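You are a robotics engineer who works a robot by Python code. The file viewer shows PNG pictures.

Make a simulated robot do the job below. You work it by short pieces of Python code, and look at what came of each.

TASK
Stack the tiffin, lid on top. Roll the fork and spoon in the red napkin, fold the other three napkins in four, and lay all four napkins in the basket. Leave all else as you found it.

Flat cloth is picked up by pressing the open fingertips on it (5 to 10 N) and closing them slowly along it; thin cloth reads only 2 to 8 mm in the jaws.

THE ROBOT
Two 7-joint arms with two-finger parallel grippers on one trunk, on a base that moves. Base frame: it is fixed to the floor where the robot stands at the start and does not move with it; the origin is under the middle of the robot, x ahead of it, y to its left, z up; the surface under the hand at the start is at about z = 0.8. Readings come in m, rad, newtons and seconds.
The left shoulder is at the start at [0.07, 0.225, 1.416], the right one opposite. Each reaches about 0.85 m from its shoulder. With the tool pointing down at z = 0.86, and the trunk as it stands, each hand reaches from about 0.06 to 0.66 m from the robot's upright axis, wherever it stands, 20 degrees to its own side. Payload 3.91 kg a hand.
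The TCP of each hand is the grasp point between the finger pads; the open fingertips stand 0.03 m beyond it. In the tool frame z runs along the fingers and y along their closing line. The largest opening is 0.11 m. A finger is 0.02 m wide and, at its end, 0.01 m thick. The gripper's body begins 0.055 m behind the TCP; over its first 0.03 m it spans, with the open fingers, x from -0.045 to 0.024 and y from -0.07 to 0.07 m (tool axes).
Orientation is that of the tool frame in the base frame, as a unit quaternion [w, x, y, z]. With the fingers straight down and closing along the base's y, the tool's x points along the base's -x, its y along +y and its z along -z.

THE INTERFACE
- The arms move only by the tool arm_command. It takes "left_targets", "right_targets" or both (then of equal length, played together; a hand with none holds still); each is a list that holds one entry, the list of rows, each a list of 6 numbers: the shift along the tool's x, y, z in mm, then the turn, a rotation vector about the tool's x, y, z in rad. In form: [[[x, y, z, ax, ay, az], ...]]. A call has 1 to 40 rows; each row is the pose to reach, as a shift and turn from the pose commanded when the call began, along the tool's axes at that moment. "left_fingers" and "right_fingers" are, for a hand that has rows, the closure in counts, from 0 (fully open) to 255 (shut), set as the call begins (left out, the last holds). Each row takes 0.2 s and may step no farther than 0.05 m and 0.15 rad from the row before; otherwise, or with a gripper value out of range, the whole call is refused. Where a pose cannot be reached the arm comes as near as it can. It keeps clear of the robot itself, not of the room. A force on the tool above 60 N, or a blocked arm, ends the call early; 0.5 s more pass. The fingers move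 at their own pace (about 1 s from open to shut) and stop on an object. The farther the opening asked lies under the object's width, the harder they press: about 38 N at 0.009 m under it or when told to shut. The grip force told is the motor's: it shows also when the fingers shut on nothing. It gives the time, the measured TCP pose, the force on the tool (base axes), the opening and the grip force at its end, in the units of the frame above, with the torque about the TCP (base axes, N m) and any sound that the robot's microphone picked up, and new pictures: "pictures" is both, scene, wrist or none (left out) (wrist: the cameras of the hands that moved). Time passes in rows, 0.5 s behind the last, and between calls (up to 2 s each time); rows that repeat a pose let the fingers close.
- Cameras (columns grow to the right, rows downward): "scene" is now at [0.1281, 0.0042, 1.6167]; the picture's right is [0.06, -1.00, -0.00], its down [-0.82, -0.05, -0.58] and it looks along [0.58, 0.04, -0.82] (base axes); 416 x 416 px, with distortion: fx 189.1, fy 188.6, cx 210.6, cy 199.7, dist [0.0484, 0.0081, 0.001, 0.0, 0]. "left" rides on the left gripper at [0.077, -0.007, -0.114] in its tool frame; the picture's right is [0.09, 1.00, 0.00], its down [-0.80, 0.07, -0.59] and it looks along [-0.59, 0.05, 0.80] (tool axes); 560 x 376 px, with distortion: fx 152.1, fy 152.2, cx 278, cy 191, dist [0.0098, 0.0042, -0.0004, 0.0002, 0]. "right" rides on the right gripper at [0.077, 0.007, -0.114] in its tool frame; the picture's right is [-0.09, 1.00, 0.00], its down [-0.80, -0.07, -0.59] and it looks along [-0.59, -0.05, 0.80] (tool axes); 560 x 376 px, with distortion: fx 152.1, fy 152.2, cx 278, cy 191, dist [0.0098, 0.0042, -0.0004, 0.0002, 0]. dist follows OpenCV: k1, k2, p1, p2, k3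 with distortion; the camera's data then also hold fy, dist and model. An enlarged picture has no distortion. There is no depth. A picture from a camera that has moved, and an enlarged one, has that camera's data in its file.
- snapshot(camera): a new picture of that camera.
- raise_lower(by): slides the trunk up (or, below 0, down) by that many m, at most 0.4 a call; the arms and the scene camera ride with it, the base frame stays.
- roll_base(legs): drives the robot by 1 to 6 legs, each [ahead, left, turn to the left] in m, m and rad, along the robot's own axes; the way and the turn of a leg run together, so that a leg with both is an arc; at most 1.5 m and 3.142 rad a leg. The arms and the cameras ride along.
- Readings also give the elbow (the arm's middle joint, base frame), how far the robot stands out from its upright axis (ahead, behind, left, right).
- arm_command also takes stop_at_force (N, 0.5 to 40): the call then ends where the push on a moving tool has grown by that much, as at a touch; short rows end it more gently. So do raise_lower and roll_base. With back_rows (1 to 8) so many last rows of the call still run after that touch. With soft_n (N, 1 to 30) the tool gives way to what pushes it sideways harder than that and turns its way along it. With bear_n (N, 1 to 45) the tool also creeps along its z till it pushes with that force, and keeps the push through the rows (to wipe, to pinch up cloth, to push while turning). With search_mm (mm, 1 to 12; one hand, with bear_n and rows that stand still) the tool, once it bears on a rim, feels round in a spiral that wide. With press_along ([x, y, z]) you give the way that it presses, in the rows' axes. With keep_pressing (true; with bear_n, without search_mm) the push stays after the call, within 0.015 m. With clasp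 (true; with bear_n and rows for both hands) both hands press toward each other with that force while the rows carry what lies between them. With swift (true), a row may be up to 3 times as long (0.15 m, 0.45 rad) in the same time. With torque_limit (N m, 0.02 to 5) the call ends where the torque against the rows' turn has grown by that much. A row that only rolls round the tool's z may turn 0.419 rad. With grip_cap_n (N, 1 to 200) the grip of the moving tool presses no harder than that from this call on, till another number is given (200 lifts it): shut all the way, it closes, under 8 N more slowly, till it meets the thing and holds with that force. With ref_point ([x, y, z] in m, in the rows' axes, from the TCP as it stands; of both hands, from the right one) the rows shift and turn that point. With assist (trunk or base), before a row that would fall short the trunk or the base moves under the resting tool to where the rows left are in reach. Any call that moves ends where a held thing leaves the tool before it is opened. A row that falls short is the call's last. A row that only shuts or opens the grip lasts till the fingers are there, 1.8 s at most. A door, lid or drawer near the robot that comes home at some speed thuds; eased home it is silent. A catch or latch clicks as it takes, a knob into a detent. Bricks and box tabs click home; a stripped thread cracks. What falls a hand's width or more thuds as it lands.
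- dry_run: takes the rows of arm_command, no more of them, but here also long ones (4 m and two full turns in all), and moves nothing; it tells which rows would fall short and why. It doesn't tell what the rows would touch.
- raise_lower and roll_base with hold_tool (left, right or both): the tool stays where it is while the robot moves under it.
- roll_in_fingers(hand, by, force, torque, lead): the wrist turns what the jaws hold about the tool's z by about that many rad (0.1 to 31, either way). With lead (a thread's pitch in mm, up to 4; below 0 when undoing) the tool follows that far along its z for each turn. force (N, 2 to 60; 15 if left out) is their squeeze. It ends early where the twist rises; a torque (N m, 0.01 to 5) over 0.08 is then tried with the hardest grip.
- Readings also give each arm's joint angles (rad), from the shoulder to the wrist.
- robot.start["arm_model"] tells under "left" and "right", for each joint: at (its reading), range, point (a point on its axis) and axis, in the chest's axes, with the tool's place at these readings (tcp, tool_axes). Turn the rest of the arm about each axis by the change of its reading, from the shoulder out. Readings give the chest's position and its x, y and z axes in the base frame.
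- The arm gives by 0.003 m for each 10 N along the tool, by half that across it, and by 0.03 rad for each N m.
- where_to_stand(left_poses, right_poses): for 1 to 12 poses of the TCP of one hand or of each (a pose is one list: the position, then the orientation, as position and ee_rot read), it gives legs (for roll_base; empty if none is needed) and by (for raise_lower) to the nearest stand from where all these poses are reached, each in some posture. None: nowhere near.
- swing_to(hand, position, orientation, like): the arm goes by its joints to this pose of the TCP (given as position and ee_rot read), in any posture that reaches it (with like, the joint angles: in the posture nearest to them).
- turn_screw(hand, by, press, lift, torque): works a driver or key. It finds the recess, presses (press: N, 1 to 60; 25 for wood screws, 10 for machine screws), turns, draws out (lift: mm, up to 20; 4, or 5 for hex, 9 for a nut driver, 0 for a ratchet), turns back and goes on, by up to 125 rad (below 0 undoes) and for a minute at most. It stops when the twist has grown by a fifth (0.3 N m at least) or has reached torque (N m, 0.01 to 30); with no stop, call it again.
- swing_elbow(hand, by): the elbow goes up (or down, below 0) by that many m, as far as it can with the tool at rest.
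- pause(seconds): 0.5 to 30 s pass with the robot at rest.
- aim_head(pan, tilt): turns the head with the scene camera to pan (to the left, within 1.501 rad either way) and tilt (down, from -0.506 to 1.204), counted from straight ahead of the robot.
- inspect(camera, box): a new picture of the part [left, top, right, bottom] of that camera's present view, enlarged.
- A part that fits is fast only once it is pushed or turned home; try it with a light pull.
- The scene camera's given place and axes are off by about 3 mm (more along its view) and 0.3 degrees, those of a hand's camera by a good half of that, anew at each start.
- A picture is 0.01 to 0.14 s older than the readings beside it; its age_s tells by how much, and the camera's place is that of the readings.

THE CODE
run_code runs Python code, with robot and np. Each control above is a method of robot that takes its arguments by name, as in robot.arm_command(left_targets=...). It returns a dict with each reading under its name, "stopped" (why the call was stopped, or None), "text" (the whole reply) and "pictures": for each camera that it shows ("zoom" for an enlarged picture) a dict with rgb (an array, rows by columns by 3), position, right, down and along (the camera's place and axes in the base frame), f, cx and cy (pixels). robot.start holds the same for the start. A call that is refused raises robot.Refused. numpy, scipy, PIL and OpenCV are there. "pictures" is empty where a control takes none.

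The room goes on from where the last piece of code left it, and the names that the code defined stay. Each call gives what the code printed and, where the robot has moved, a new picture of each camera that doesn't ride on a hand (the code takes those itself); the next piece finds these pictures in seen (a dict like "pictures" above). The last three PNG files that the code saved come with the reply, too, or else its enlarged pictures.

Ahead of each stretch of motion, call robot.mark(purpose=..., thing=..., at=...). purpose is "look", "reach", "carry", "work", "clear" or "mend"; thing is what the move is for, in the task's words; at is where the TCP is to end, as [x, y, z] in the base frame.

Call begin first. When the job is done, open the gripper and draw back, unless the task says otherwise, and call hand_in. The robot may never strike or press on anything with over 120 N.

Request:
begin()

```text
The code runs in /workdir/runs/start0.
clock: 0.0
left_position: [0.4865, 0.1603, 1.3882]
left_ee_rot: [0.0, 0.0, 1.0, 0.0]
left_ft_force: [0.0, 0.0, 0.0]
left_ft_torque: [0.0, 0.0, 0.0]
left_grip_width: 0.11
left_grip_force: 0.0
left_joint angles: [2.62, 0.384, -2.318, 1.644, -1.3, 0.915, 2.583]
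left_elbow: [0.223, 0.324, 1.655]
right_position: [0.3983, -0.196, 1.4173]
right_ee_rot: [-0.001, 0.0, 1.0, 0.001]
right_ft_force: [0.0, 0.0, 0.0]
right_ft_torque: [0.0, 0.0, 0.0]
right_grip_width: 0.11
right_grip_force: 0.0
right_joint angles: [-0.272, 2.552, 0.834, 1.943, -1.407, 0.969, 2.601]
right_elbow: [0.152, -0.379, 1.661]
trunk travel left (down, up): [-0.911, 0.029]
robot x, y, heading: [-0.0006, -0.0009, 0.004]
stands out: [0.54, 0.26, 0.4, 0.46]
chest position: [0.005, -0.0004, 1.4161]
chest axes: [[1.0, 0.0, -0.0036], [0.0, 1.0, 0.0003], [0.0036, -0.0003, 1.0]]
head pan, tilt: [0.063, 0.953]
at 0 s; pictures: scene
```

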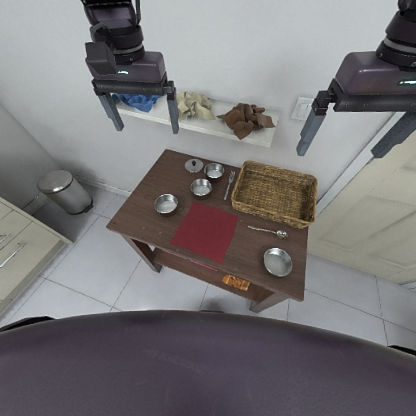

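```python
print(robot.start.keys())
for k,v in robot.start.items():
    if k not in ('pictures',): print(k, v)
p=robot.start['pictures']['scene']
print({k:v for k,v in p.items() if k!='rgb'})
r=robot.inspect(camera='scene', box=[90,130,330,330])
print(r.keys()); print({k:v for k,v in r['pictures']['zoom'].items() if k!='rgb'}, r['pictures']['zoom']['rgb'].shape)
r=robot.inspect(camera='scene', box=[100,60,290,160])
r=robot.inspect(camera='scene', box=[145,145,245,225])
```

```text
dict_keys(['stopped', 'text', 'clock', 'left_position', 'left_ee_rot', 'left_ft_force', 'left_ft_torque', 'left_grip_width', 'left_grip_force', 'left_joint angles', 'left_elbow', 'right_position', 'right_ee_rot', 'right_ft_force', 'right_ft_torque', 'right_grip_width', 'right_grip_force', 'right_joint angles', 'right_elbow', 'trunk travel left (down, up)', 'robot x, y, heading', 'stands out', 'chest position', 'chest axes', 'head pan, tilt', 'pictures', 'arm_model'])
stopped None
text clock: 0.0
left_position: [0.4865, 0.1603, 1.3882]
left_ee_rot: [0.0, 0.0, 1.0, 0.0]
left_ft_force: [0.0, 0.0, 0.0]
left_ft_torque: [0.0, 0.0, 0.0]
left_grip_width: 0.11
left_grip_force: 0.0
left_joint angles: [2.62, 0.384, -2.318, 1.644, -1.3, 0.915, 2.583]
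left_elbow: [0.223, 0.324, 1.655]
right_position: [0.3983, -0.196, 1.4173]
right_ee_rot: [-0.001, 0.0, 1.0, 0.001]
right_ft_force: [0.0, 0.0, 0.0]
right_ft_torque: [0.0, 0.0, 0.0]
right_grip_width: 0.11
right_grip_force: 0.0
right_joint angles: [-0.272, 2.552, 0.834, 1.943, -1.407, 0.969, 2.601]
right_elbow: [0.152, -0.379, 1.661]
trunk travel left (down, up): [-0.911, 0.029]
robot x, y, heading: [-0.0006, -0.0009, 0.004]
stands out: [0.54, 0.26, 0.4, 0.46]
chest position: [0.005, -0.0004, 1.4161]
chest axes: [[1.0, 0.0, -0.0036], [0.0, 1.0, 0.0003], [0.0036, -0.0003, 1.0]]
head pan, tilt: [0.063, 0.953]
clock 0.0
left_position [0.4865, 0.1603, 1.3882]
left_ee_rot [0.0, 0.0, 1.0, 0.0]
left_ft_force [0.0, 0.0, 0.0]
left_ft_torque [0.0, 0.0, 0.0]
left_grip_width 0.11
left_grip_force 0.0
left_joint angles [2.62, 0.384, -2.318, 1.644, -1.3, 0.915, 2.583]
left_elbow [0.223, 0.324, 1.655]
right_position [0.3983, -0.196, 1.4173]
right_ee_rot [-0.001, 0.0, 1.0, 0.001]
right_ft_force [0.0, 0.0, 0.0]
right_ft_torque [0.0, 0.0, 0.0]
right_grip_width 0.11
right_grip_force 0.0
right_joint angles [-0.272, 2.552, 0.834, 1.943, -1.407, 0.969, 2.601]
right_elbow [0.152, -0.379, 1.661]
trunk travel left (down, up) [-0.911, 0.029]
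robot x, y, heading [-0.0006, -0.0009, 0.004]
stands out [0.54, 0.26, 0.4, 0.46]
chest position [0.005, -0.0004, 1.4161]
chest axes [[1.0, 0.0, -0.0036], [0.0, 1.0, 0.0003], [0.0036, -0.0003, 1.0]]
head pan, tilt [0.063, 0.953]
arm_model {'left': {'at': [2.61956, 0.38432, -2.31867, 1.64462, -1.30097, 0.91438, 2.58274], 'range': [[-1.15192, 2.96706], [-0.40143, 2.56563], [-2.56563, 2.56563], [0.03491, 2.51327], [-1.46608, 1.46608], [-2.00713, 2.00713], [-3.00197, 3.00197]], 'point': [[0.065, 0.1554, 0.0004], [0.065, 0.2254, 0.0004], [0.1063, 0.2591, 0.0728], [0.2173, 0.3243, 0.24], [0.4245, 0.1297, 0.2111], [0.4752, 0.1612, 0.1657], [0.4756, 0.1611, 0.1107]], 'axis': [[0.0, -1.0, 0.0003], [-0.8686, 0.0001, 0.4955], [-0.4594, -0.3751, -0.8051], [0.5105, 0.6303, -0.5849], [-0.5117, -0.324, -0.7957], [-0.53, 0.848, -0.0044], [-0.0073, 0.0007, 1.0]], 'slides': [False, False, False, False, False, False, False], 'tcp': [0.4766, 0.161, -0.0243], 'tool_axes': [[-1.0, 0.0003, -0.0073], [0.0003, 1.0, -0.0007], [0.0073, -0.0007, -1.0]]}, 'right': {'at': [-0.27279, 2.55237, 0.83479, 1.94342, -1.40674, 0.96779, 2.60037], 'range': [[-1.15192, 2.96706], [-0.40143, 2.56563], [-2.56563, 2.56563], [0.03491, 2.51327], [-1.46608, 1.46608], [-2.00713, 2.00713], [-3.00197, 3.00197]], 'point': [[0.065, -0.1546, 0.0005], [0.065, -0.2246, 0.0005], [0.0849, -0.2746, 0.0726], [0.1465, -0.379, 0.2453], [0.334, -0.1636, 0.2366], [0.3872, -0.1954, 0.1944], [0.3875, -0.1954, 0.1394]], 'axis': [[0.0, -1.0, 0.0003], [-0.964, 0.0001, 0.266], [0.2212, -0.5555, 0.8015], [-0.6152, 0.5582, 0.5566], [0.4814, -0.2931, 0.826], [0.5154, 0.857, 0.0037], [0.0055, 0.001, -1.0]], 'slides': [False, False, False, False, False, False, False], 'tcp': [0.3882, -0.1952, 0.0044], 'tool_axes': [[-1.0, 0.0002, -0.0055], [0.0002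, 1.0, 0.001], [0.0055, 0.001, -1.0]]}}
{'position': array([0.1281, 0.0042, 1.6167]), 'right': array([ 6.35e-02, -9.98e-01, -5.00e-04]), 'down': array([-0.8155, -0.0516, -0.5764]), 'along': array([ 0.5752,  0.037 , -0.8172]), 'f': 189.1, 'cx': 210.6, 'cy': 199.7, 'fy': 188.6, 'dist': array([0.0484, 0.0081, 0.001 , 0.    , 0.    ]), 'model': 'radial', 'age_s': 0.032}
dict_keys(['stopped', 'text', '1.77 times; it has an f, cx and cy of its own', 'pictures'])
{'position': array([0.1281, 0.0042, 1.6167]), 'right': array([ 6.35e-02, -9.98e-01, -5.00e-04]), 'down': array([-0.8155, -0.0516, -0.5764]), 'along': array([ 0.5752,  0.037 , -0.8172]), 'f': 334.9, 'cx': 208.9, 'cy': 156.7, 'age_s': 0.032} (416, 416, 3)
at 0 s; pictures: 002_zoom.png, 003_zoom.png, 004_zoom.png
```

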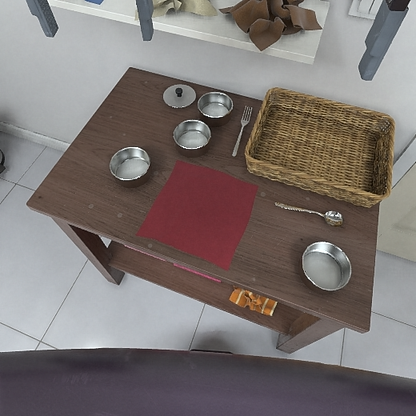

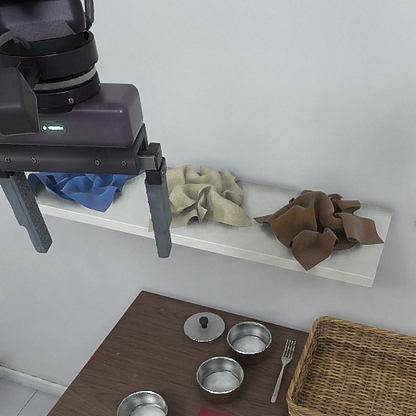

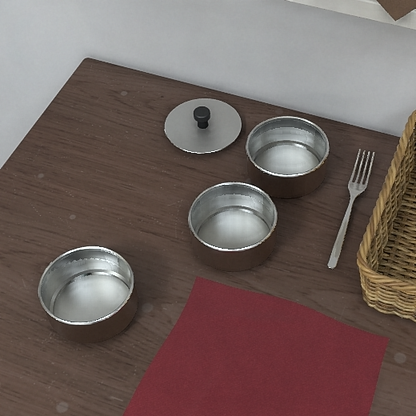

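```python
import cv2
from PIL import Image
def save(name,rgb,scale=1):
    im=Image.fromarray(np.asarray(rgb).astype(np.uint8))
    if scale!=1: im=im.resize((int(im.width*scale),int(im.height*scale)),Image.LANCZOS)
    im.save(name)
Z={}
for k,b in dict(dish=[235,210,315,290],tins=[170,148,240,218],tin3=[130,170,200,240],nap=[165,195,245,275]).items():
    Z[k]=robot.inspect(camera='scene', box=b)['pictures']['zoom']
save('a.png',np.vstack([np.hstack([Z['dish']['rgb'],Z['tins']['rgb']]),np.hstack([Z['tin3']['rgb'],Z['nap']['rgb']])]),1.5)
L0=robot.snapshot(camera='left')['pictures']['left']
R0=robot.snapshot(camera='right')['pictures']['right']
save('b.png',L0['rgb'],2);save('c.png',R0['rgb'],2)
print({k:v for k,v in L0.items() if k!='rgb'})
print({k:v for k,v in R0.items() if k!='rgb'})
```

```text
{'position': array([0.4085, 0.1539, 1.5023]), 'right': array([-0.0873,  0.9961, -0.    ]), 'down': array([0.8014, 0.0702, 0.5939]), 'along': array([ 0.5916,  0.0518, -0.8045]), 'f': 152.1, 'cx': 278.0, 'cy': 191.0, 'fy': 152.2, 'dist': array([ 0.0098,  0.0042, -0.0004,  0.0002,  0.    ]), 'model': 'radial', 'age_s': 0.029}
{'position': array([ 0.3207, -0.19  ,  1.5319]), 'right': array([0.0884, 0.9961, 0.0017]), 'down': array([ 0.8024, -0.0723,  0.5924]), 'along': array([ 0.5902, -0.051 , -0.8056]), 'f': 152.1, 'cx': 278.0, 'cy': 191.0, 'fy': 152.2, 'dist': array([ 0.0098,  0.0042, -0.0004,  0.0002,  0.    ]), 'model': 'radial', 'age_s': 0.025}
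at 0 s; pictures: a.png, b.png, c.png
```

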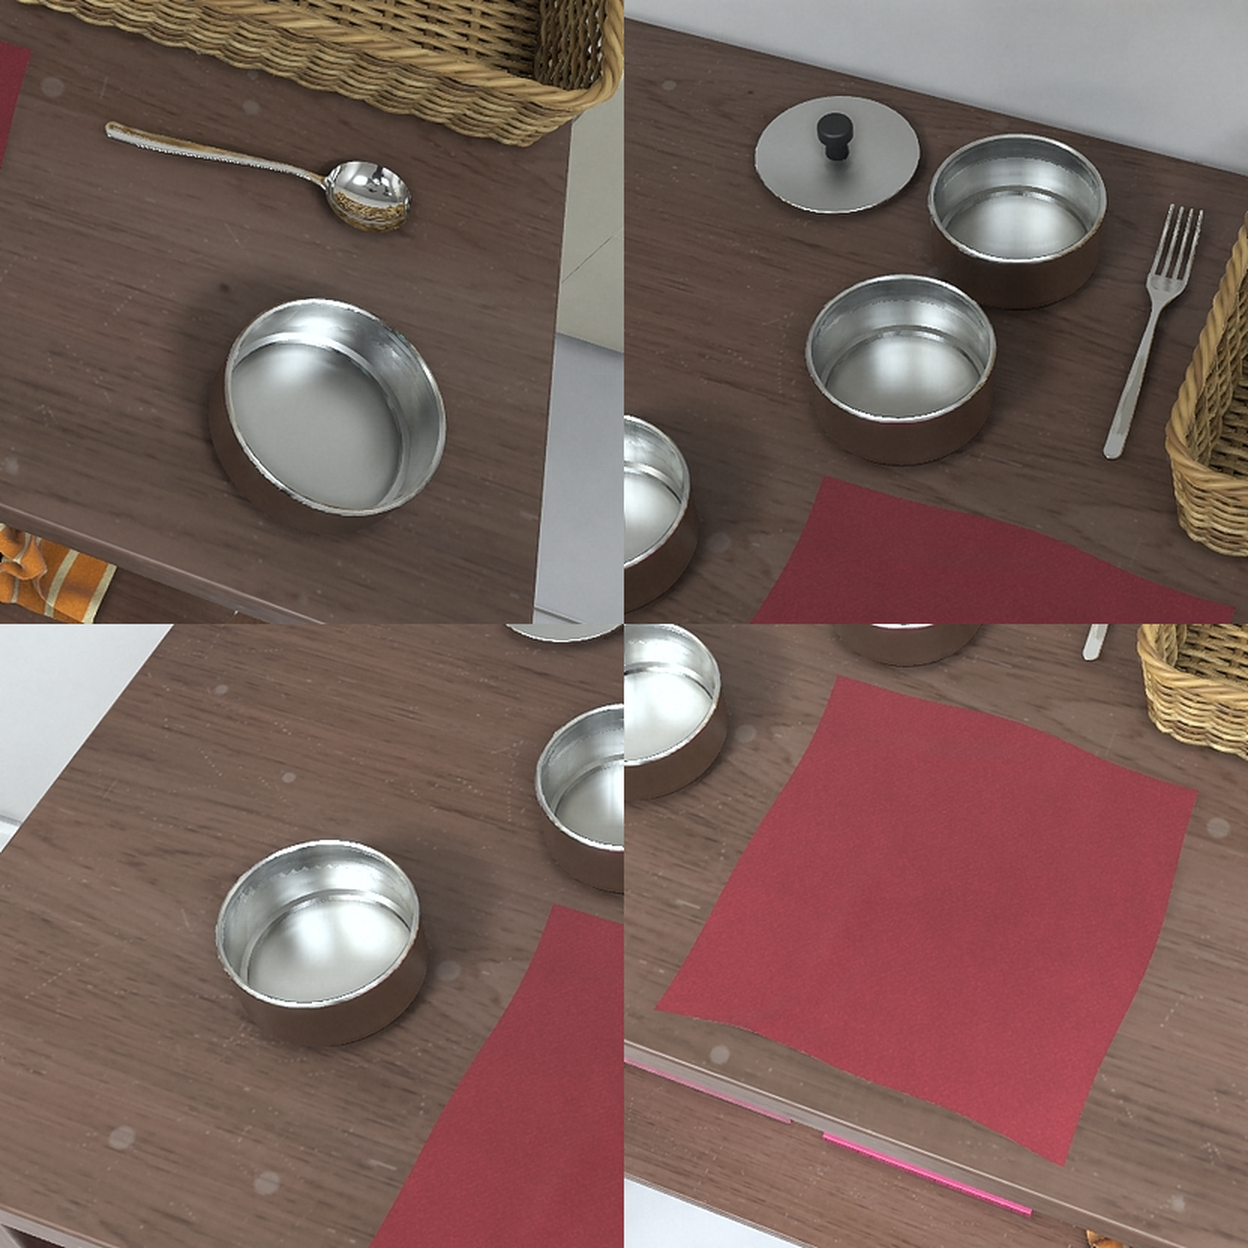

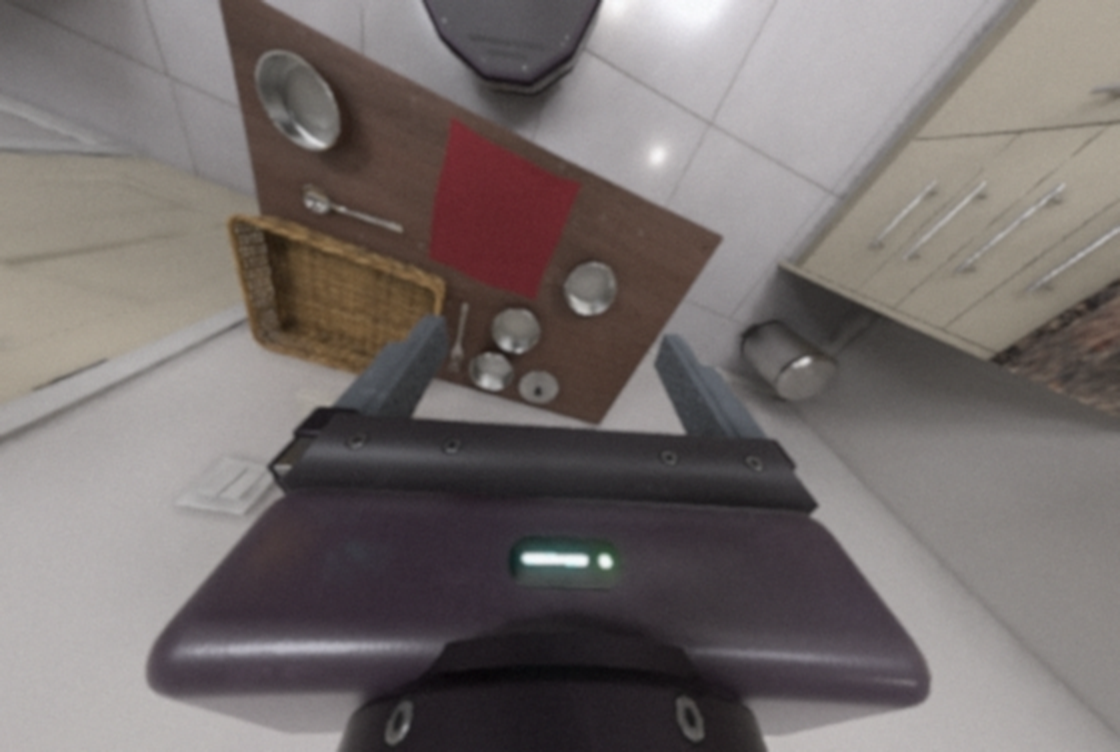

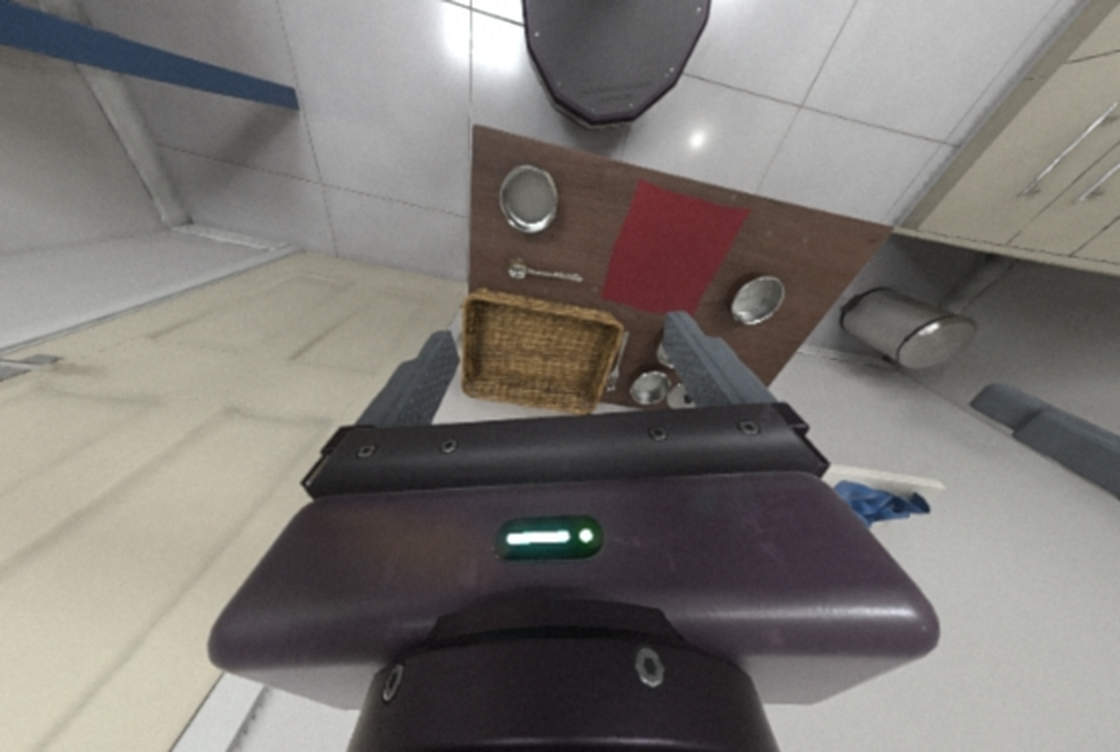

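```python
import pickle
from scipy.spatial.transform import Rotation as Rot
S0=robot.start['pictures']['scene']
def ray(p,u,v):
    f=p['f']; fy=p.get('fy',f)
    x=(u-p['cx'])/f; y=(v-p['cy'])/fy
    if 'dist' in p and p['dist'] is not None:
        K=np.array([[f,0,p['cx']],[0,fy,p['cy']],[0,0,1.]])
        q=cv2.undistortPointsIter(np.array([[[u,v]]],float),K,np.array(p['dist'],float),None,None,(3,50,1e-9))[0,0]
        x,y=q
    d=x*np.array(p['right'])+y*np.array(p['down'])+np.array(p['along'])
    return np.array(p['position'],float),d/np.linalg.norm(d)
def onz(p,u,v,z):
    o,d=ray(p,u,v); return o+d*(z-o[2])/d[2]
def proj(p,X):
    X=np.atleast_2d(np.array(X,float))-p['position']
    c=np.stack([X@p['right'],X@p['down'],X@p['along']],1)
    x=c[:,0]/c[:,2];y=c[:,1]/c[:,2]
    if 'dist' in p and p['dist'] is not None:
        k1,k2,p1,p2,k3=p['dist']; r2=x*x+y*y; g=1+k1*r2+k2*r2*r2+k3*r2**3
        x,y=x*g+2*p1*x*y+p2*(r2+2*x*x), y*g+p1*(r2+2*y*y)+2*p2*x*y
    return np.stack([x*p['f']+p['cx'],y*p.get('fy',p['f'])+p['cy']],1)
def tri(*obs):
    A=np.zeros((3,3));b=np.zeros(3);rs=[]
    for p,u,v in obs:
        o,d=ray(p,u,v);M=np.eye(3)-np.outer(d,d);A+=M;b+=M@o;rs.append((o,d))
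    X=np.linalg.solve(A,b)
    return X,[round(float(np.linalg.norm(np.cross(X-o,d))),4) for o,d in rs]
np.set_printoptions(precision=4,suppress=True,linewidth=150)
def zoom(cam,box): return robot.inspect(camera=cam,box=[int(b) for b in box])['pictures']['zoom']
ZS=zoom('scene',[90,130,330,330])
ZL=zoom('left',[100,0,380,220]); ZR=zoom('right',[220,40,460,220])
save('a.png',ZS['rgb'],3);save('b.png',ZL['rgb'],2);save('c.png',ZR['rgb'],2)
print(ZL['rgb'].shape,ZR['rgb'].shape)
```

```text
(375, 560, 3) (375, 560, 3)
at 0 s; pictures: a.png, b.png, c.png
```

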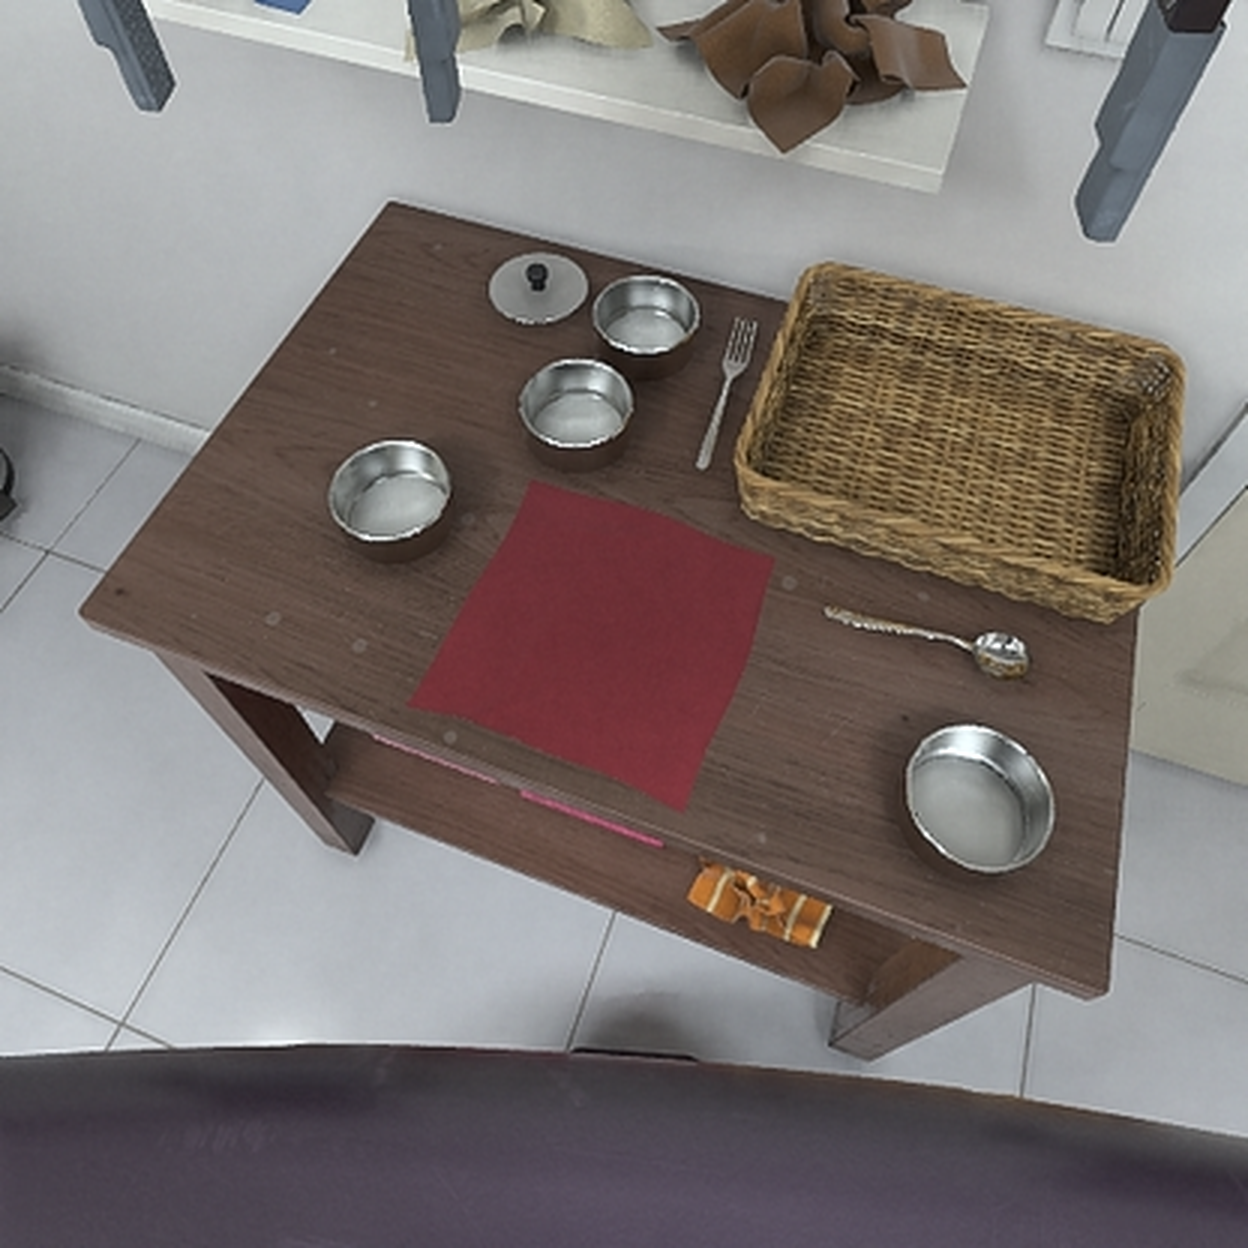

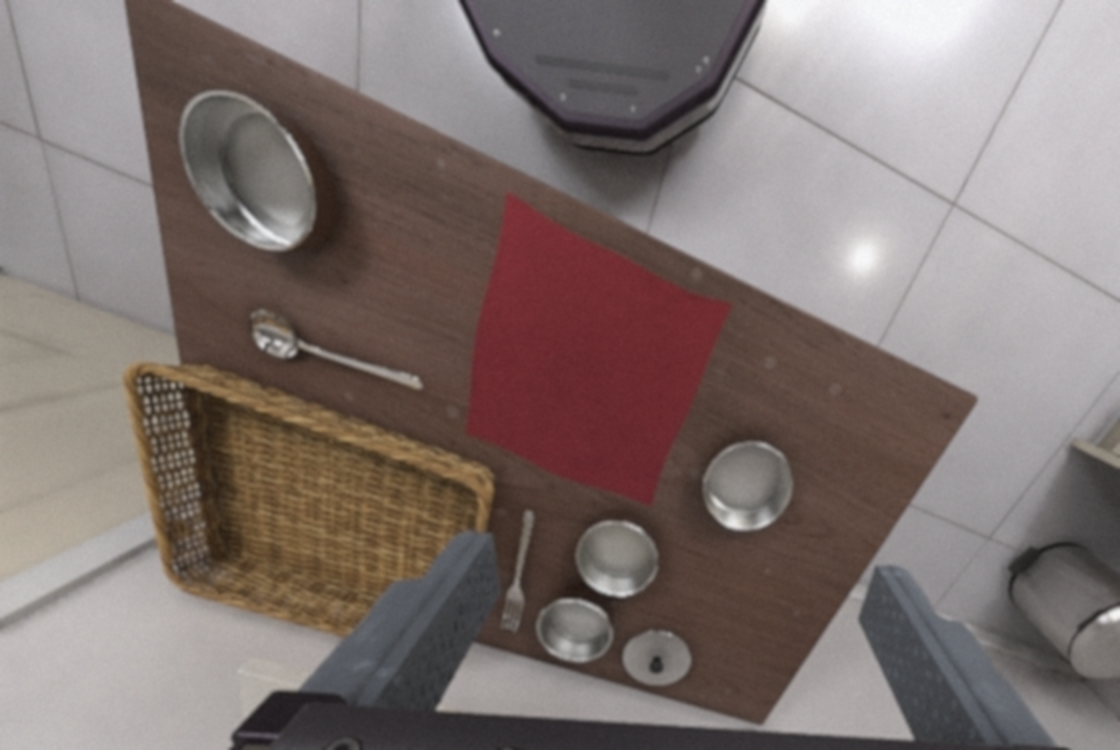

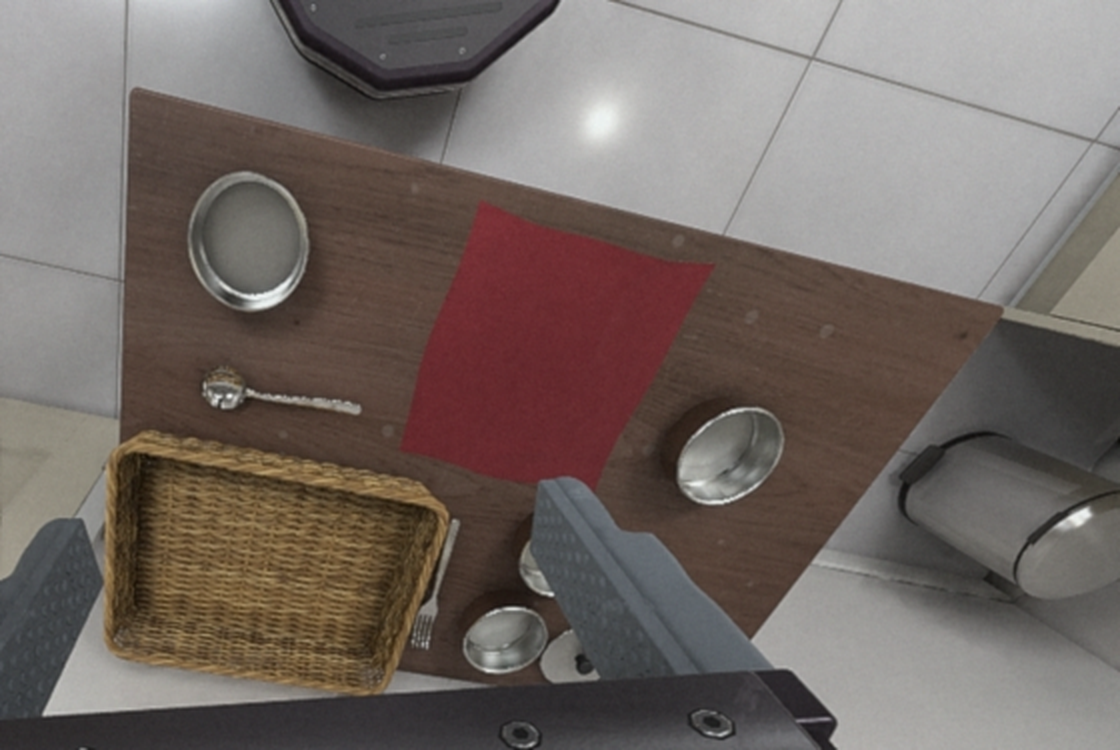

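```python
def P(p,u,v,s): return (p,(u+.5)/s-.5,(v+.5)/s-.5)
s=lambda u,v:P(ZS,u,v,3); l=lambda u,v:P(ZL,u,v,2); r_=lambda u,v:P(ZR,u,v,2)
pts={'napNL':[s(411,704),l(731,304),r_(714,265)],
'napNR':[s(684,811),l(508,193),r_(481,201)],
'napFR':[s(774,561),l(467,433),r_(401,450)],
'napFL':[s(531,481),l(652,504)],
'tabNL':[s(79,611),l(977,398),r_(1003,307)],
'tabFL':[s(390,201),l(764,723)],
'tabNR':[s(1109,990),r_(131,88)],
'spot1':[s(272,619),l(835,389),r_(827,332)],
'spot2':[s(359,646),l(769,362),r_(751,317)],
'spot3':[s(789,583),l(452,412),r_(388,431)],
'knot':[s(120,592),l(947,413),r_(963,336)],
'spoonend':[s(826,611),l(421,384),r_(360,409)],
'forkend':[s(702,467),l(529,511),r_(456,520)],
'knob':[s(537,272),l(656,666),r_(589,665)],
'tinA':[s(390,491),l(747,486),r_(730,455)],
'tinB':[s(576,404),l(617,559)],
'tinC':[s(646,315),l(574,630),r_(505,640)],
'dish':[s(980,798),l(249,170),r_(248,241)],
}
for k,v in pts.items(): print(k,*tri(*v))
```

```text
napNL [0.4445 0.2059 0.8078] [0.0026, 0.0017, 0.0014]
napNR [ 0.3711 -0.0273  0.806 ] [0.0024, 0.0024, 0.0012]
napFR [ 0.6058 -0.1032  0.8079] [0.0026, 0.0028, 0.0008]
napFL [0.6733 0.1309 0.8194] [0.0022, 0.0022]
tabNL [0.513  0.5189 0.8022] [0.0061, 0.004, 0.0035]
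tabFL [1.0325 0.3378 0.8479] [0.0006, 0.0006]
tabNR [ 0.2614 -0.3345  0.8097] [0.0003, 0.0003]
spot1 [0.5185 0.3442 0.8035] [0.0048, 0.0038, 0.001]
spot2 [0.4968 0.26   0.8044] [0.0051, 0.0038, 0.0016]
spot3 [ 0.5826 -0.1172  0.8082] [0.0031, 0.0029, 0.0016]
knot [0.534  0.4872 0.8062] [0.0054, 0.0038, 0.0018]
spoonend [ 0.5543 -0.1483  0.8103] [0.0022, 0.002, 0.0016]
forkend [ 0.7005 -0.0347  0.814 ] [0.0034, 0.0012, 0.0029]
knob [0.9204 0.1503 0.8516] [0.0039, 0.002, 0.0039]
tinA [0.6251 0.2485 0.8582] [0.0046, 0.0034, 0.0026]
tinB [0.7325 0.0906 0.8682] [0.0027, 0.0027]
tinC [0.8575 0.0282 0.8603] [0.004, 0.0023, 0.0028]
dish [ 0.379  -0.246   0.8581] [0.0012, 0.0011, 0.0008]
at 0 s; pictures: none, as the robot has not moved
```

```python
def zoomat(cam,X,half,base=None):
    if base is None: base=robot.snapshot(camera=cam)['pictures'][cam]
    u,v=proj(base,X)[0]
    H,W=base['rgb'].shape[:2]
    hx=half; hy=half*H/W
    u=np.clip(u,hx,W-hx); v=np.clip(v,hy,H-hy)
    return zoom(cam,[round(u-hx),round(v-hy),round(u+hx),round(v+hy)])
def rectify(p,c,half,z,n=600,ang=0):
    # top-down view; image up = +x rotated by ang, image left = +y
    t=(np.arange(n)+.5)/n*2-1
    A,B=np.meshgrid(-t*half,-t*half,indexing='ij')
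    ca,sa=np.cos(ang),np.sin(ang)
    X=np.stack([c[0]+A*ca-B*sa,c[1]+A*sa+B*ca,np.full_like(A,z)],-1).reshape(-1,3)
    uv=proj(p,X).reshape(n,n,2).astype(np.float32)
    return cv2.remap(np.ascontiguousarray(p['rgb']).astype(np.uint8),uv[...,0],uv[...,1],cv2.INTER_CUBIC)
def grid(im,half,step=0.01,col=(0,255,0)):
    im=im.copy();n=im.shape[0];ov=im.copy()
    k=int(half/step)
    for i in range(-k,k+1):
        q=int(round(n/2+i*step/half*n/2-.5))
        cv2.line(ov,(q,0),(q,n),col if i else (255,0,0),1);cv2.line(ov,(0,q),(n,q),col if i else (255,0,0),1)
    return cv2.addWeighted(im,.7,ov,.3,0)
C=dict(A=[.6251,.2485,.855],B=[.742,.093,.855],C=[.862,.028,.855],D=[.379,-.246,.855],lid=[.935,.15,.813])
ims=[];ZT={}
for k,c in C.items():
    ZT[k]=zoomat('scene',c,34,S0)
    ims.append(grid(rectify(ZT[k],c,.08,c[2],480),.08))
ims.append(np.zeros_like(ims[0]))
save('a.png',np.vstack([np.hstack(ims[:3]),np.hstack(ims[3:])]))
save('b.png',np.vstack([np.hstack([ZT[k]['rgb'] for k in 'AB']),np.hstack([ZT[k]['rgb'] for k in ('D','lid')])]),1.6)
```

```text
at 0 s; pictures: a.png, b.png
```

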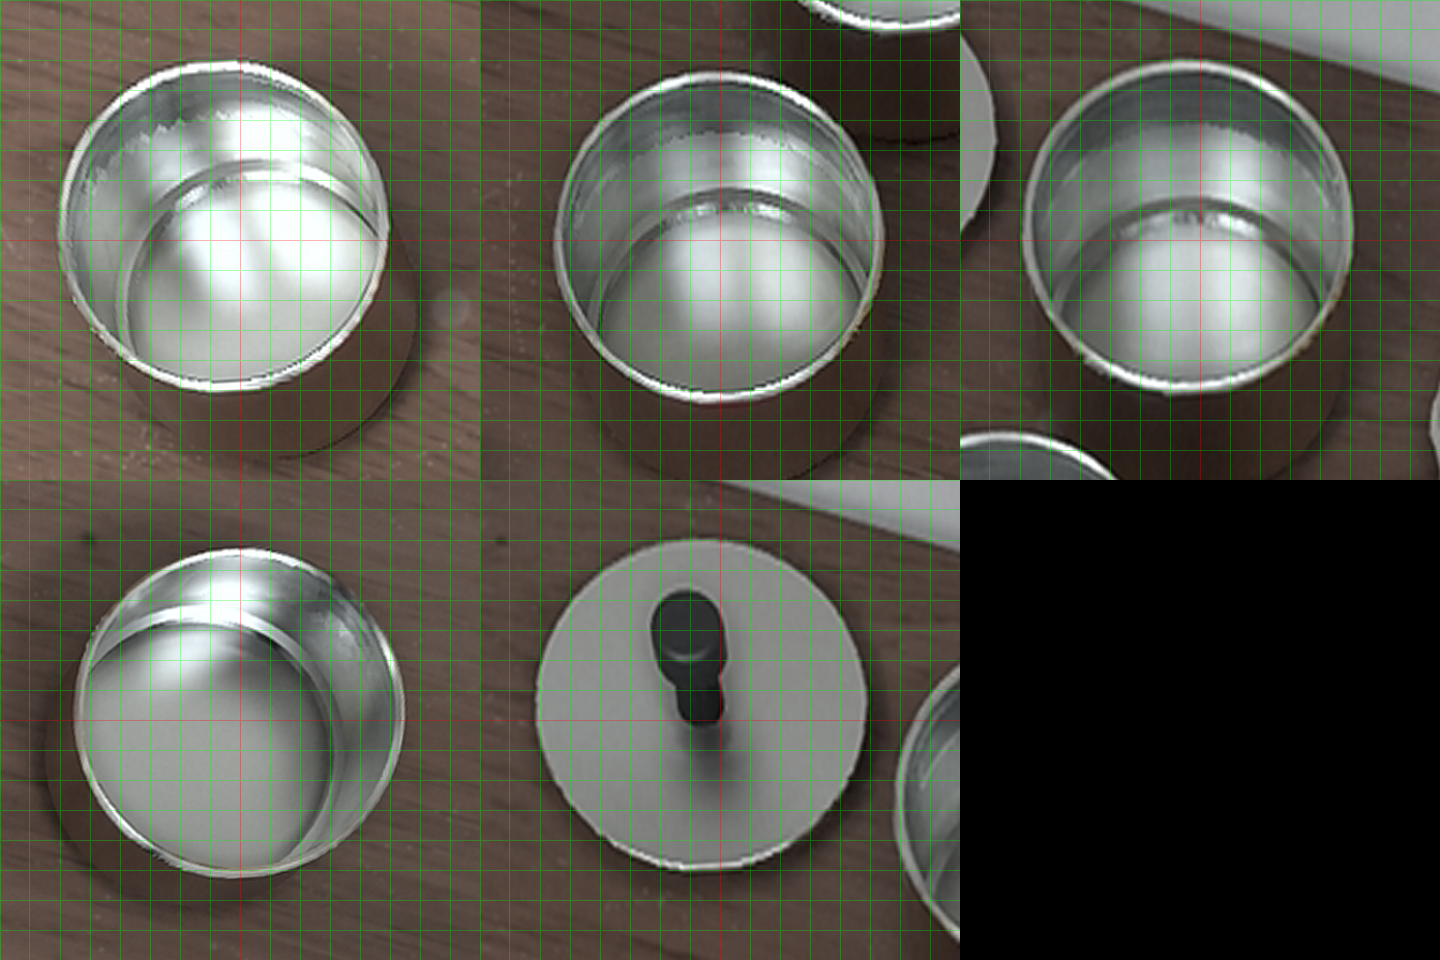

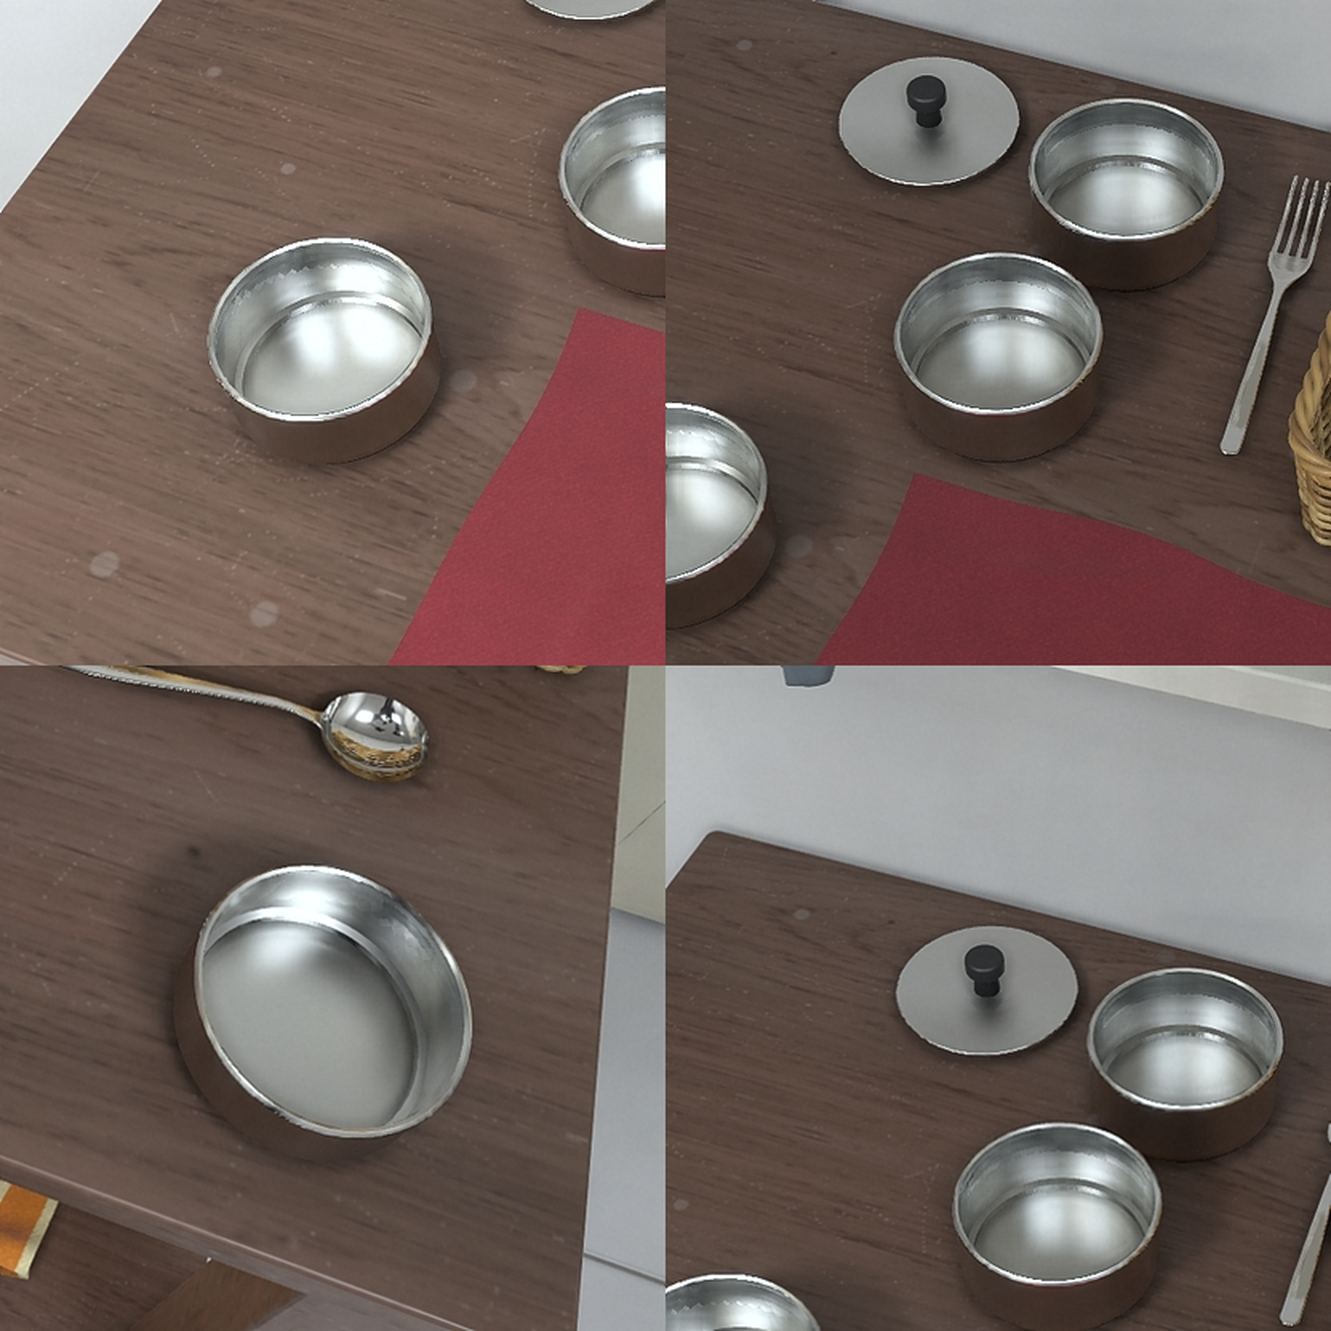

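```python
ZT0=0.805
nr=onz(*s(1109,990),ZT0); nl=onz(*s(79,611),ZT0); fl=onz(*s(390,201),ZT0)
print(nr,nl,fl)
e2=(nl-nr);e2/=np.linalg.norm(e2); e1=np.array([e2[1],-e2[0],0]); O=nr.copy();O[2]=0
print(e1,e2,np.degrees(np.arctan2(e1[1],e1[0])))
def T(X): X=np.array(X,float)-O; return np.array([X@e1,X@e2,X[2]])
print('nl',T(nl),'fl',T(fl),'robot',T([0,0,0]))
for k,uv in dict(legL=(356,854),legL2=(374,820),legR=(873,1061),legR2=(831,1044),wall=(139,439),wall2=(0,393)).items(): print(k,T(onz(*s(*uv),0)))
for z in (.15,.2,.25,.3,.35): print(z,T(onz(*s(325,797),z)),T(onz(*s(862,1003),z)))
print('base screws',tri(l(563,97),r_(381,56)),tri(l(633,109),r_(463,50)))
print('base edge',tri(l(567,128),r_(383,81)),tri(l(643,140),r_(471,75)))
print('base low',tri(l(578,148),r_(377,98)),tri(l(650,152),r_(455,93)))
z=zoom('scene',[105,70,295,160]); save('a.png',z['rgb'],3); ZSH=z
z=zoom('right',[380,200,520,300]); save('b.png',z['rgb'],2); ZRH=z
```

```text
[ 0.2624 -0.3363  0.805 ] [0.5144 0.5243 0.805 ] [1.0836 0.356  0.805 ]
[ 0.9597 -0.2811  0.    ] [ 0.2811  0.9597 -0.    ] -16.3239855856588
nl [-0.      0.8967  0.805 ] fl [0.5935 0.8952 0.805 ] robot [-0.3463  0.249   0.    ]
legL [0.0196 0.8272 0.    ]
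legL2 [0.0753 0.8258 0.    ]
legR [0.0188 0.0149 0.    ]
legR2 [0.0191 0.0746 0.    ]
wall [ 0.5854  1.6319 -0.    ]
wall2 [0.5879 1.9769 0.    ]
0.15 [0.0524 0.8587 0.15  ] [0.0559 0.0674 0.15  ]
0.2 [0.043  0.8392 0.2   ] [0.0463 0.075  0.2   ]
0.25 [0.0335 0.8198 0.25  ] [0.0367 0.0825 0.25  ]
0.3 [0.0241 0.8004 0.3   ] [0.0272 0.0901 0.3   ]
0.35 [0.0146 0.781  0.35  ] [0.0176 0.0976 0.35  ]
base screws (array([ 0.2148, -0.0678,  0.2674]), [0.0013, 0.0013]) (array([0.2211, 0.0484, 0.287 ]), [0.002, 0.002])
base edge (array([ 0.2458, -0.0647,  0.2534]), [0.0047, 0.0047]) (array([0.2513, 0.065 , 0.2672]), [0.0046, 0.0046])
base low (array([ 0.2589, -0.0643,  0.1477]), [0.0036, 0.0036]) (array([0.2576, 0.0677, 0.1388]), [0.0025, 0.0025])
at 0 s; pictures: a.png, b.png
```

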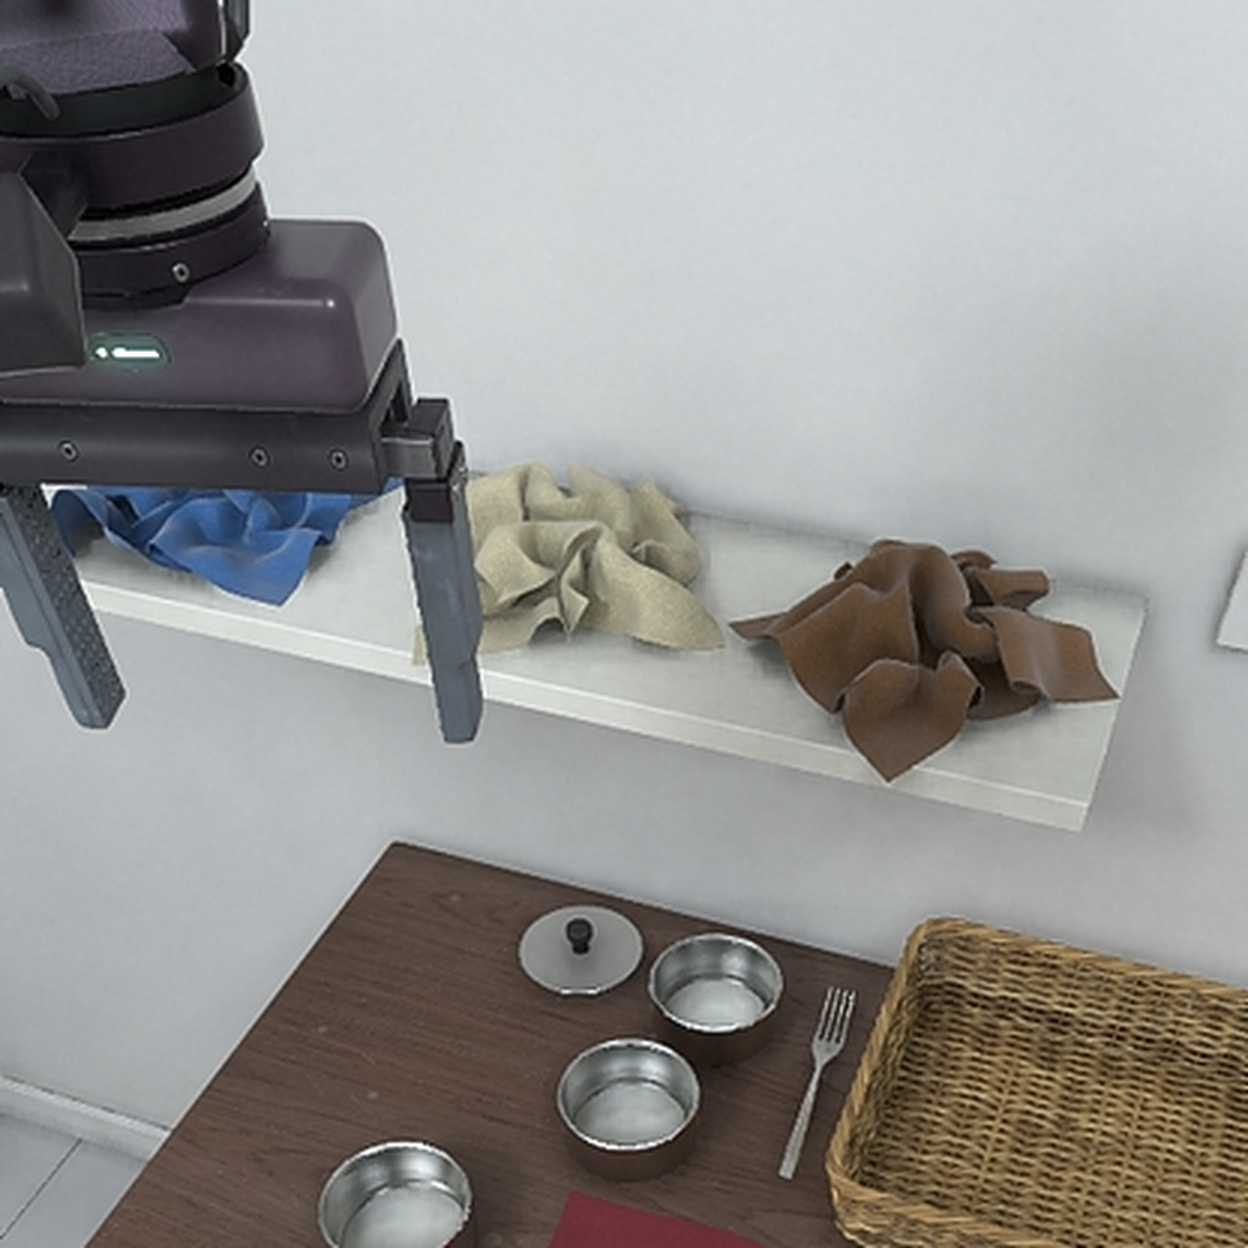

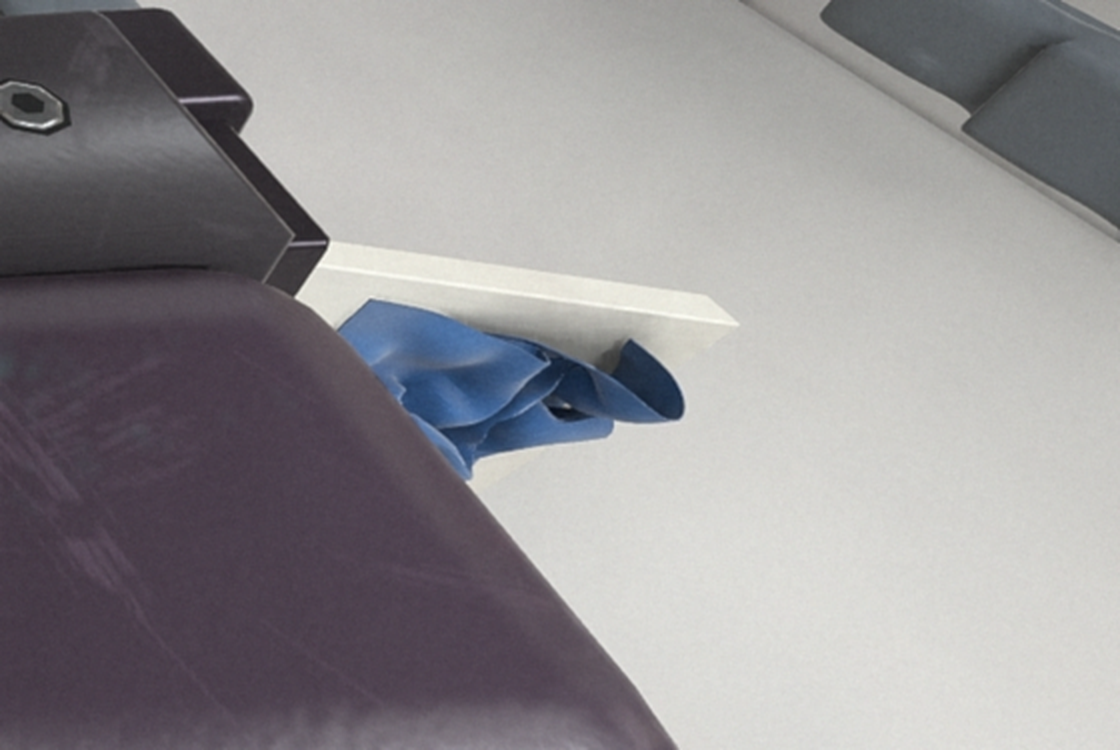

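```python
def ona(p,u,v,a):
    o,d=ray(p,u,v); return o+d*(a-(o-O)@e1)/(d@e1)
h=lambda u,v:P(ZSH,u,v,3)
for a in (.59,.6,.61,.62):
    B=ona(*h(1147,598),a); B2=ona(*h(700,513),a); F=onz(*h(1088,806),B[2]); F2=onz(*h(90,586),B[2])
    print(a,T(B),T(B2),T(F),T(F2),T(ona(*h(1081,830),T(F)[0])),T(onz(*P(ZRH,739,325,2),B[2])))
X=tri(h(281,605),P(ZRH,371,299,2));print(T(X[0]),X[1])
AM=robot.start['arm_model']
def rotm(ax,t):
    x,y,z=ax;K=np.array([[0,-z,y],[z,0,-x],[-y,x,0]]);return np.eye(3)+np.sin(t)*K+(1-np.cos(t))*K@K
for hnd in AM:
    AM[hnd]['ax']=np.array([np.array(a)/np.linalg.norm(a) for a in AM[hnd]['axis']]);AM[hnd]['pt']=np.array(AM[hnd]['point'])
def fk(hnd,q):
    m=AM[hnd];R=np.eye(3);t=np.zeros(3);ps=[];axs=[]
    for i in range(7):
        ps.append(R@m['pt'][i]+t);axs.append(R@m['ax'][i])
        Ri=rotm(m['ax'][i],q[i]-m['at'][i]);ti=m['pt'][i]-Ri@m['pt'][i]
        t=R@ti+t;R=R@Ri
    return R@np.array(m['tcp'])+t,R@np.array(m['tool_axes']).T,np.array(ps),np.array(axs)
for hnd in AM:
    for q in (np.zeros(7),):
        p,R,ps,axs=fk(hnd,q);print(hnd,p);print(R);print(np.hstack([ps,axs]))
```

```text
0.59 [0.59   0.2786 1.176 ] [0.59   0.5797 1.1773] [0.3729 0.2787 1.176 ] [0.3734 0.9173 1.176 ] [0.3729 0.2785 1.1599] [0.3722 0.9785 1.176 ]
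0.6 [0.6    0.2784 1.1706] [0.6    0.5833 1.172 ] [0.3802 0.2786 1.1706] [0.3808 0.925  1.1706] [0.3802 0.2783 1.1543] [0.3776 0.991  1.1706]
0.61 [0.61   0.2783 1.1652] [0.61   0.5868 1.1666] [0.3876 0.2785 1.1652] [0.3881 0.9327 1.1652] [0.3876 0.2782 1.1487] [0.3831 1.0035 1.1652]
0.62 [0.62   0.2782 1.1598] [0.62   0.5904 1.1612] [0.3949 0.2783 1.1598] [0.3955 0.9404 1.1598] [0.3949 0.2781 1.1431] [0.3885 1.016  1.1598]
[0.4012 0.7953 1.1689] [0.0029, 0.0029]
left [ 0.068   0.2251 -0.8496]
[[-1.      0.0001  0.0035]
 [ 0.0001  1.     -0.0003]
 [-0.0035 -0.0003 -1.    ]]
[[ 0.065   0.1554  0.0004  0.     -1.      0.0003]
 [ 0.065   0.2254  0.0004  1.     -0.      0.0036]
 [ 0.0653  0.2253 -0.0895 -0.0035  0.0004  1.    ]
 [ 0.0861  0.2253 -0.2995  0.     -1.      0.0003]
 [ 0.0671  0.2252 -0.5846  1.      0.0001  0.0035]
 [ 0.0673  0.2251 -0.6596  0.     -1.      0.0004]
 [ 0.0675  0.2252 -0.7146 -0.0035  0.0003  1.    ]]
right [ 0.0679 -0.2247 -0.8495]
[[-1.      0.      0.0036]
 [ 0.      1.     -0.0003]
 [-0.0036 -0.0003 -1.    ]]
[[ 0.065  -0.1546  0.0005  0.     -1.      0.0003]
 [ 0.065  -0.2246  0.0005 -1.      0.     -0.0036]
 [ 0.0653 -0.2246 -0.0895  0.0036 -0.0002 -1.    ]
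 [ 0.0861 -0.2246 -0.2994 -0.0001 -1.      0.0003]
 [ 0.0671 -0.2247 -0.5845 -1.      0.0001 -0.0035]
 [ 0.0673 -0.2248 -0.6595 -0.0001 -1.      0.0003]
 [ 0.0675 -0.2247 -0.7145  0.0036 -0.0003 -1.    ]]
at 0 s; pictures: none, as the robot has not moved
```

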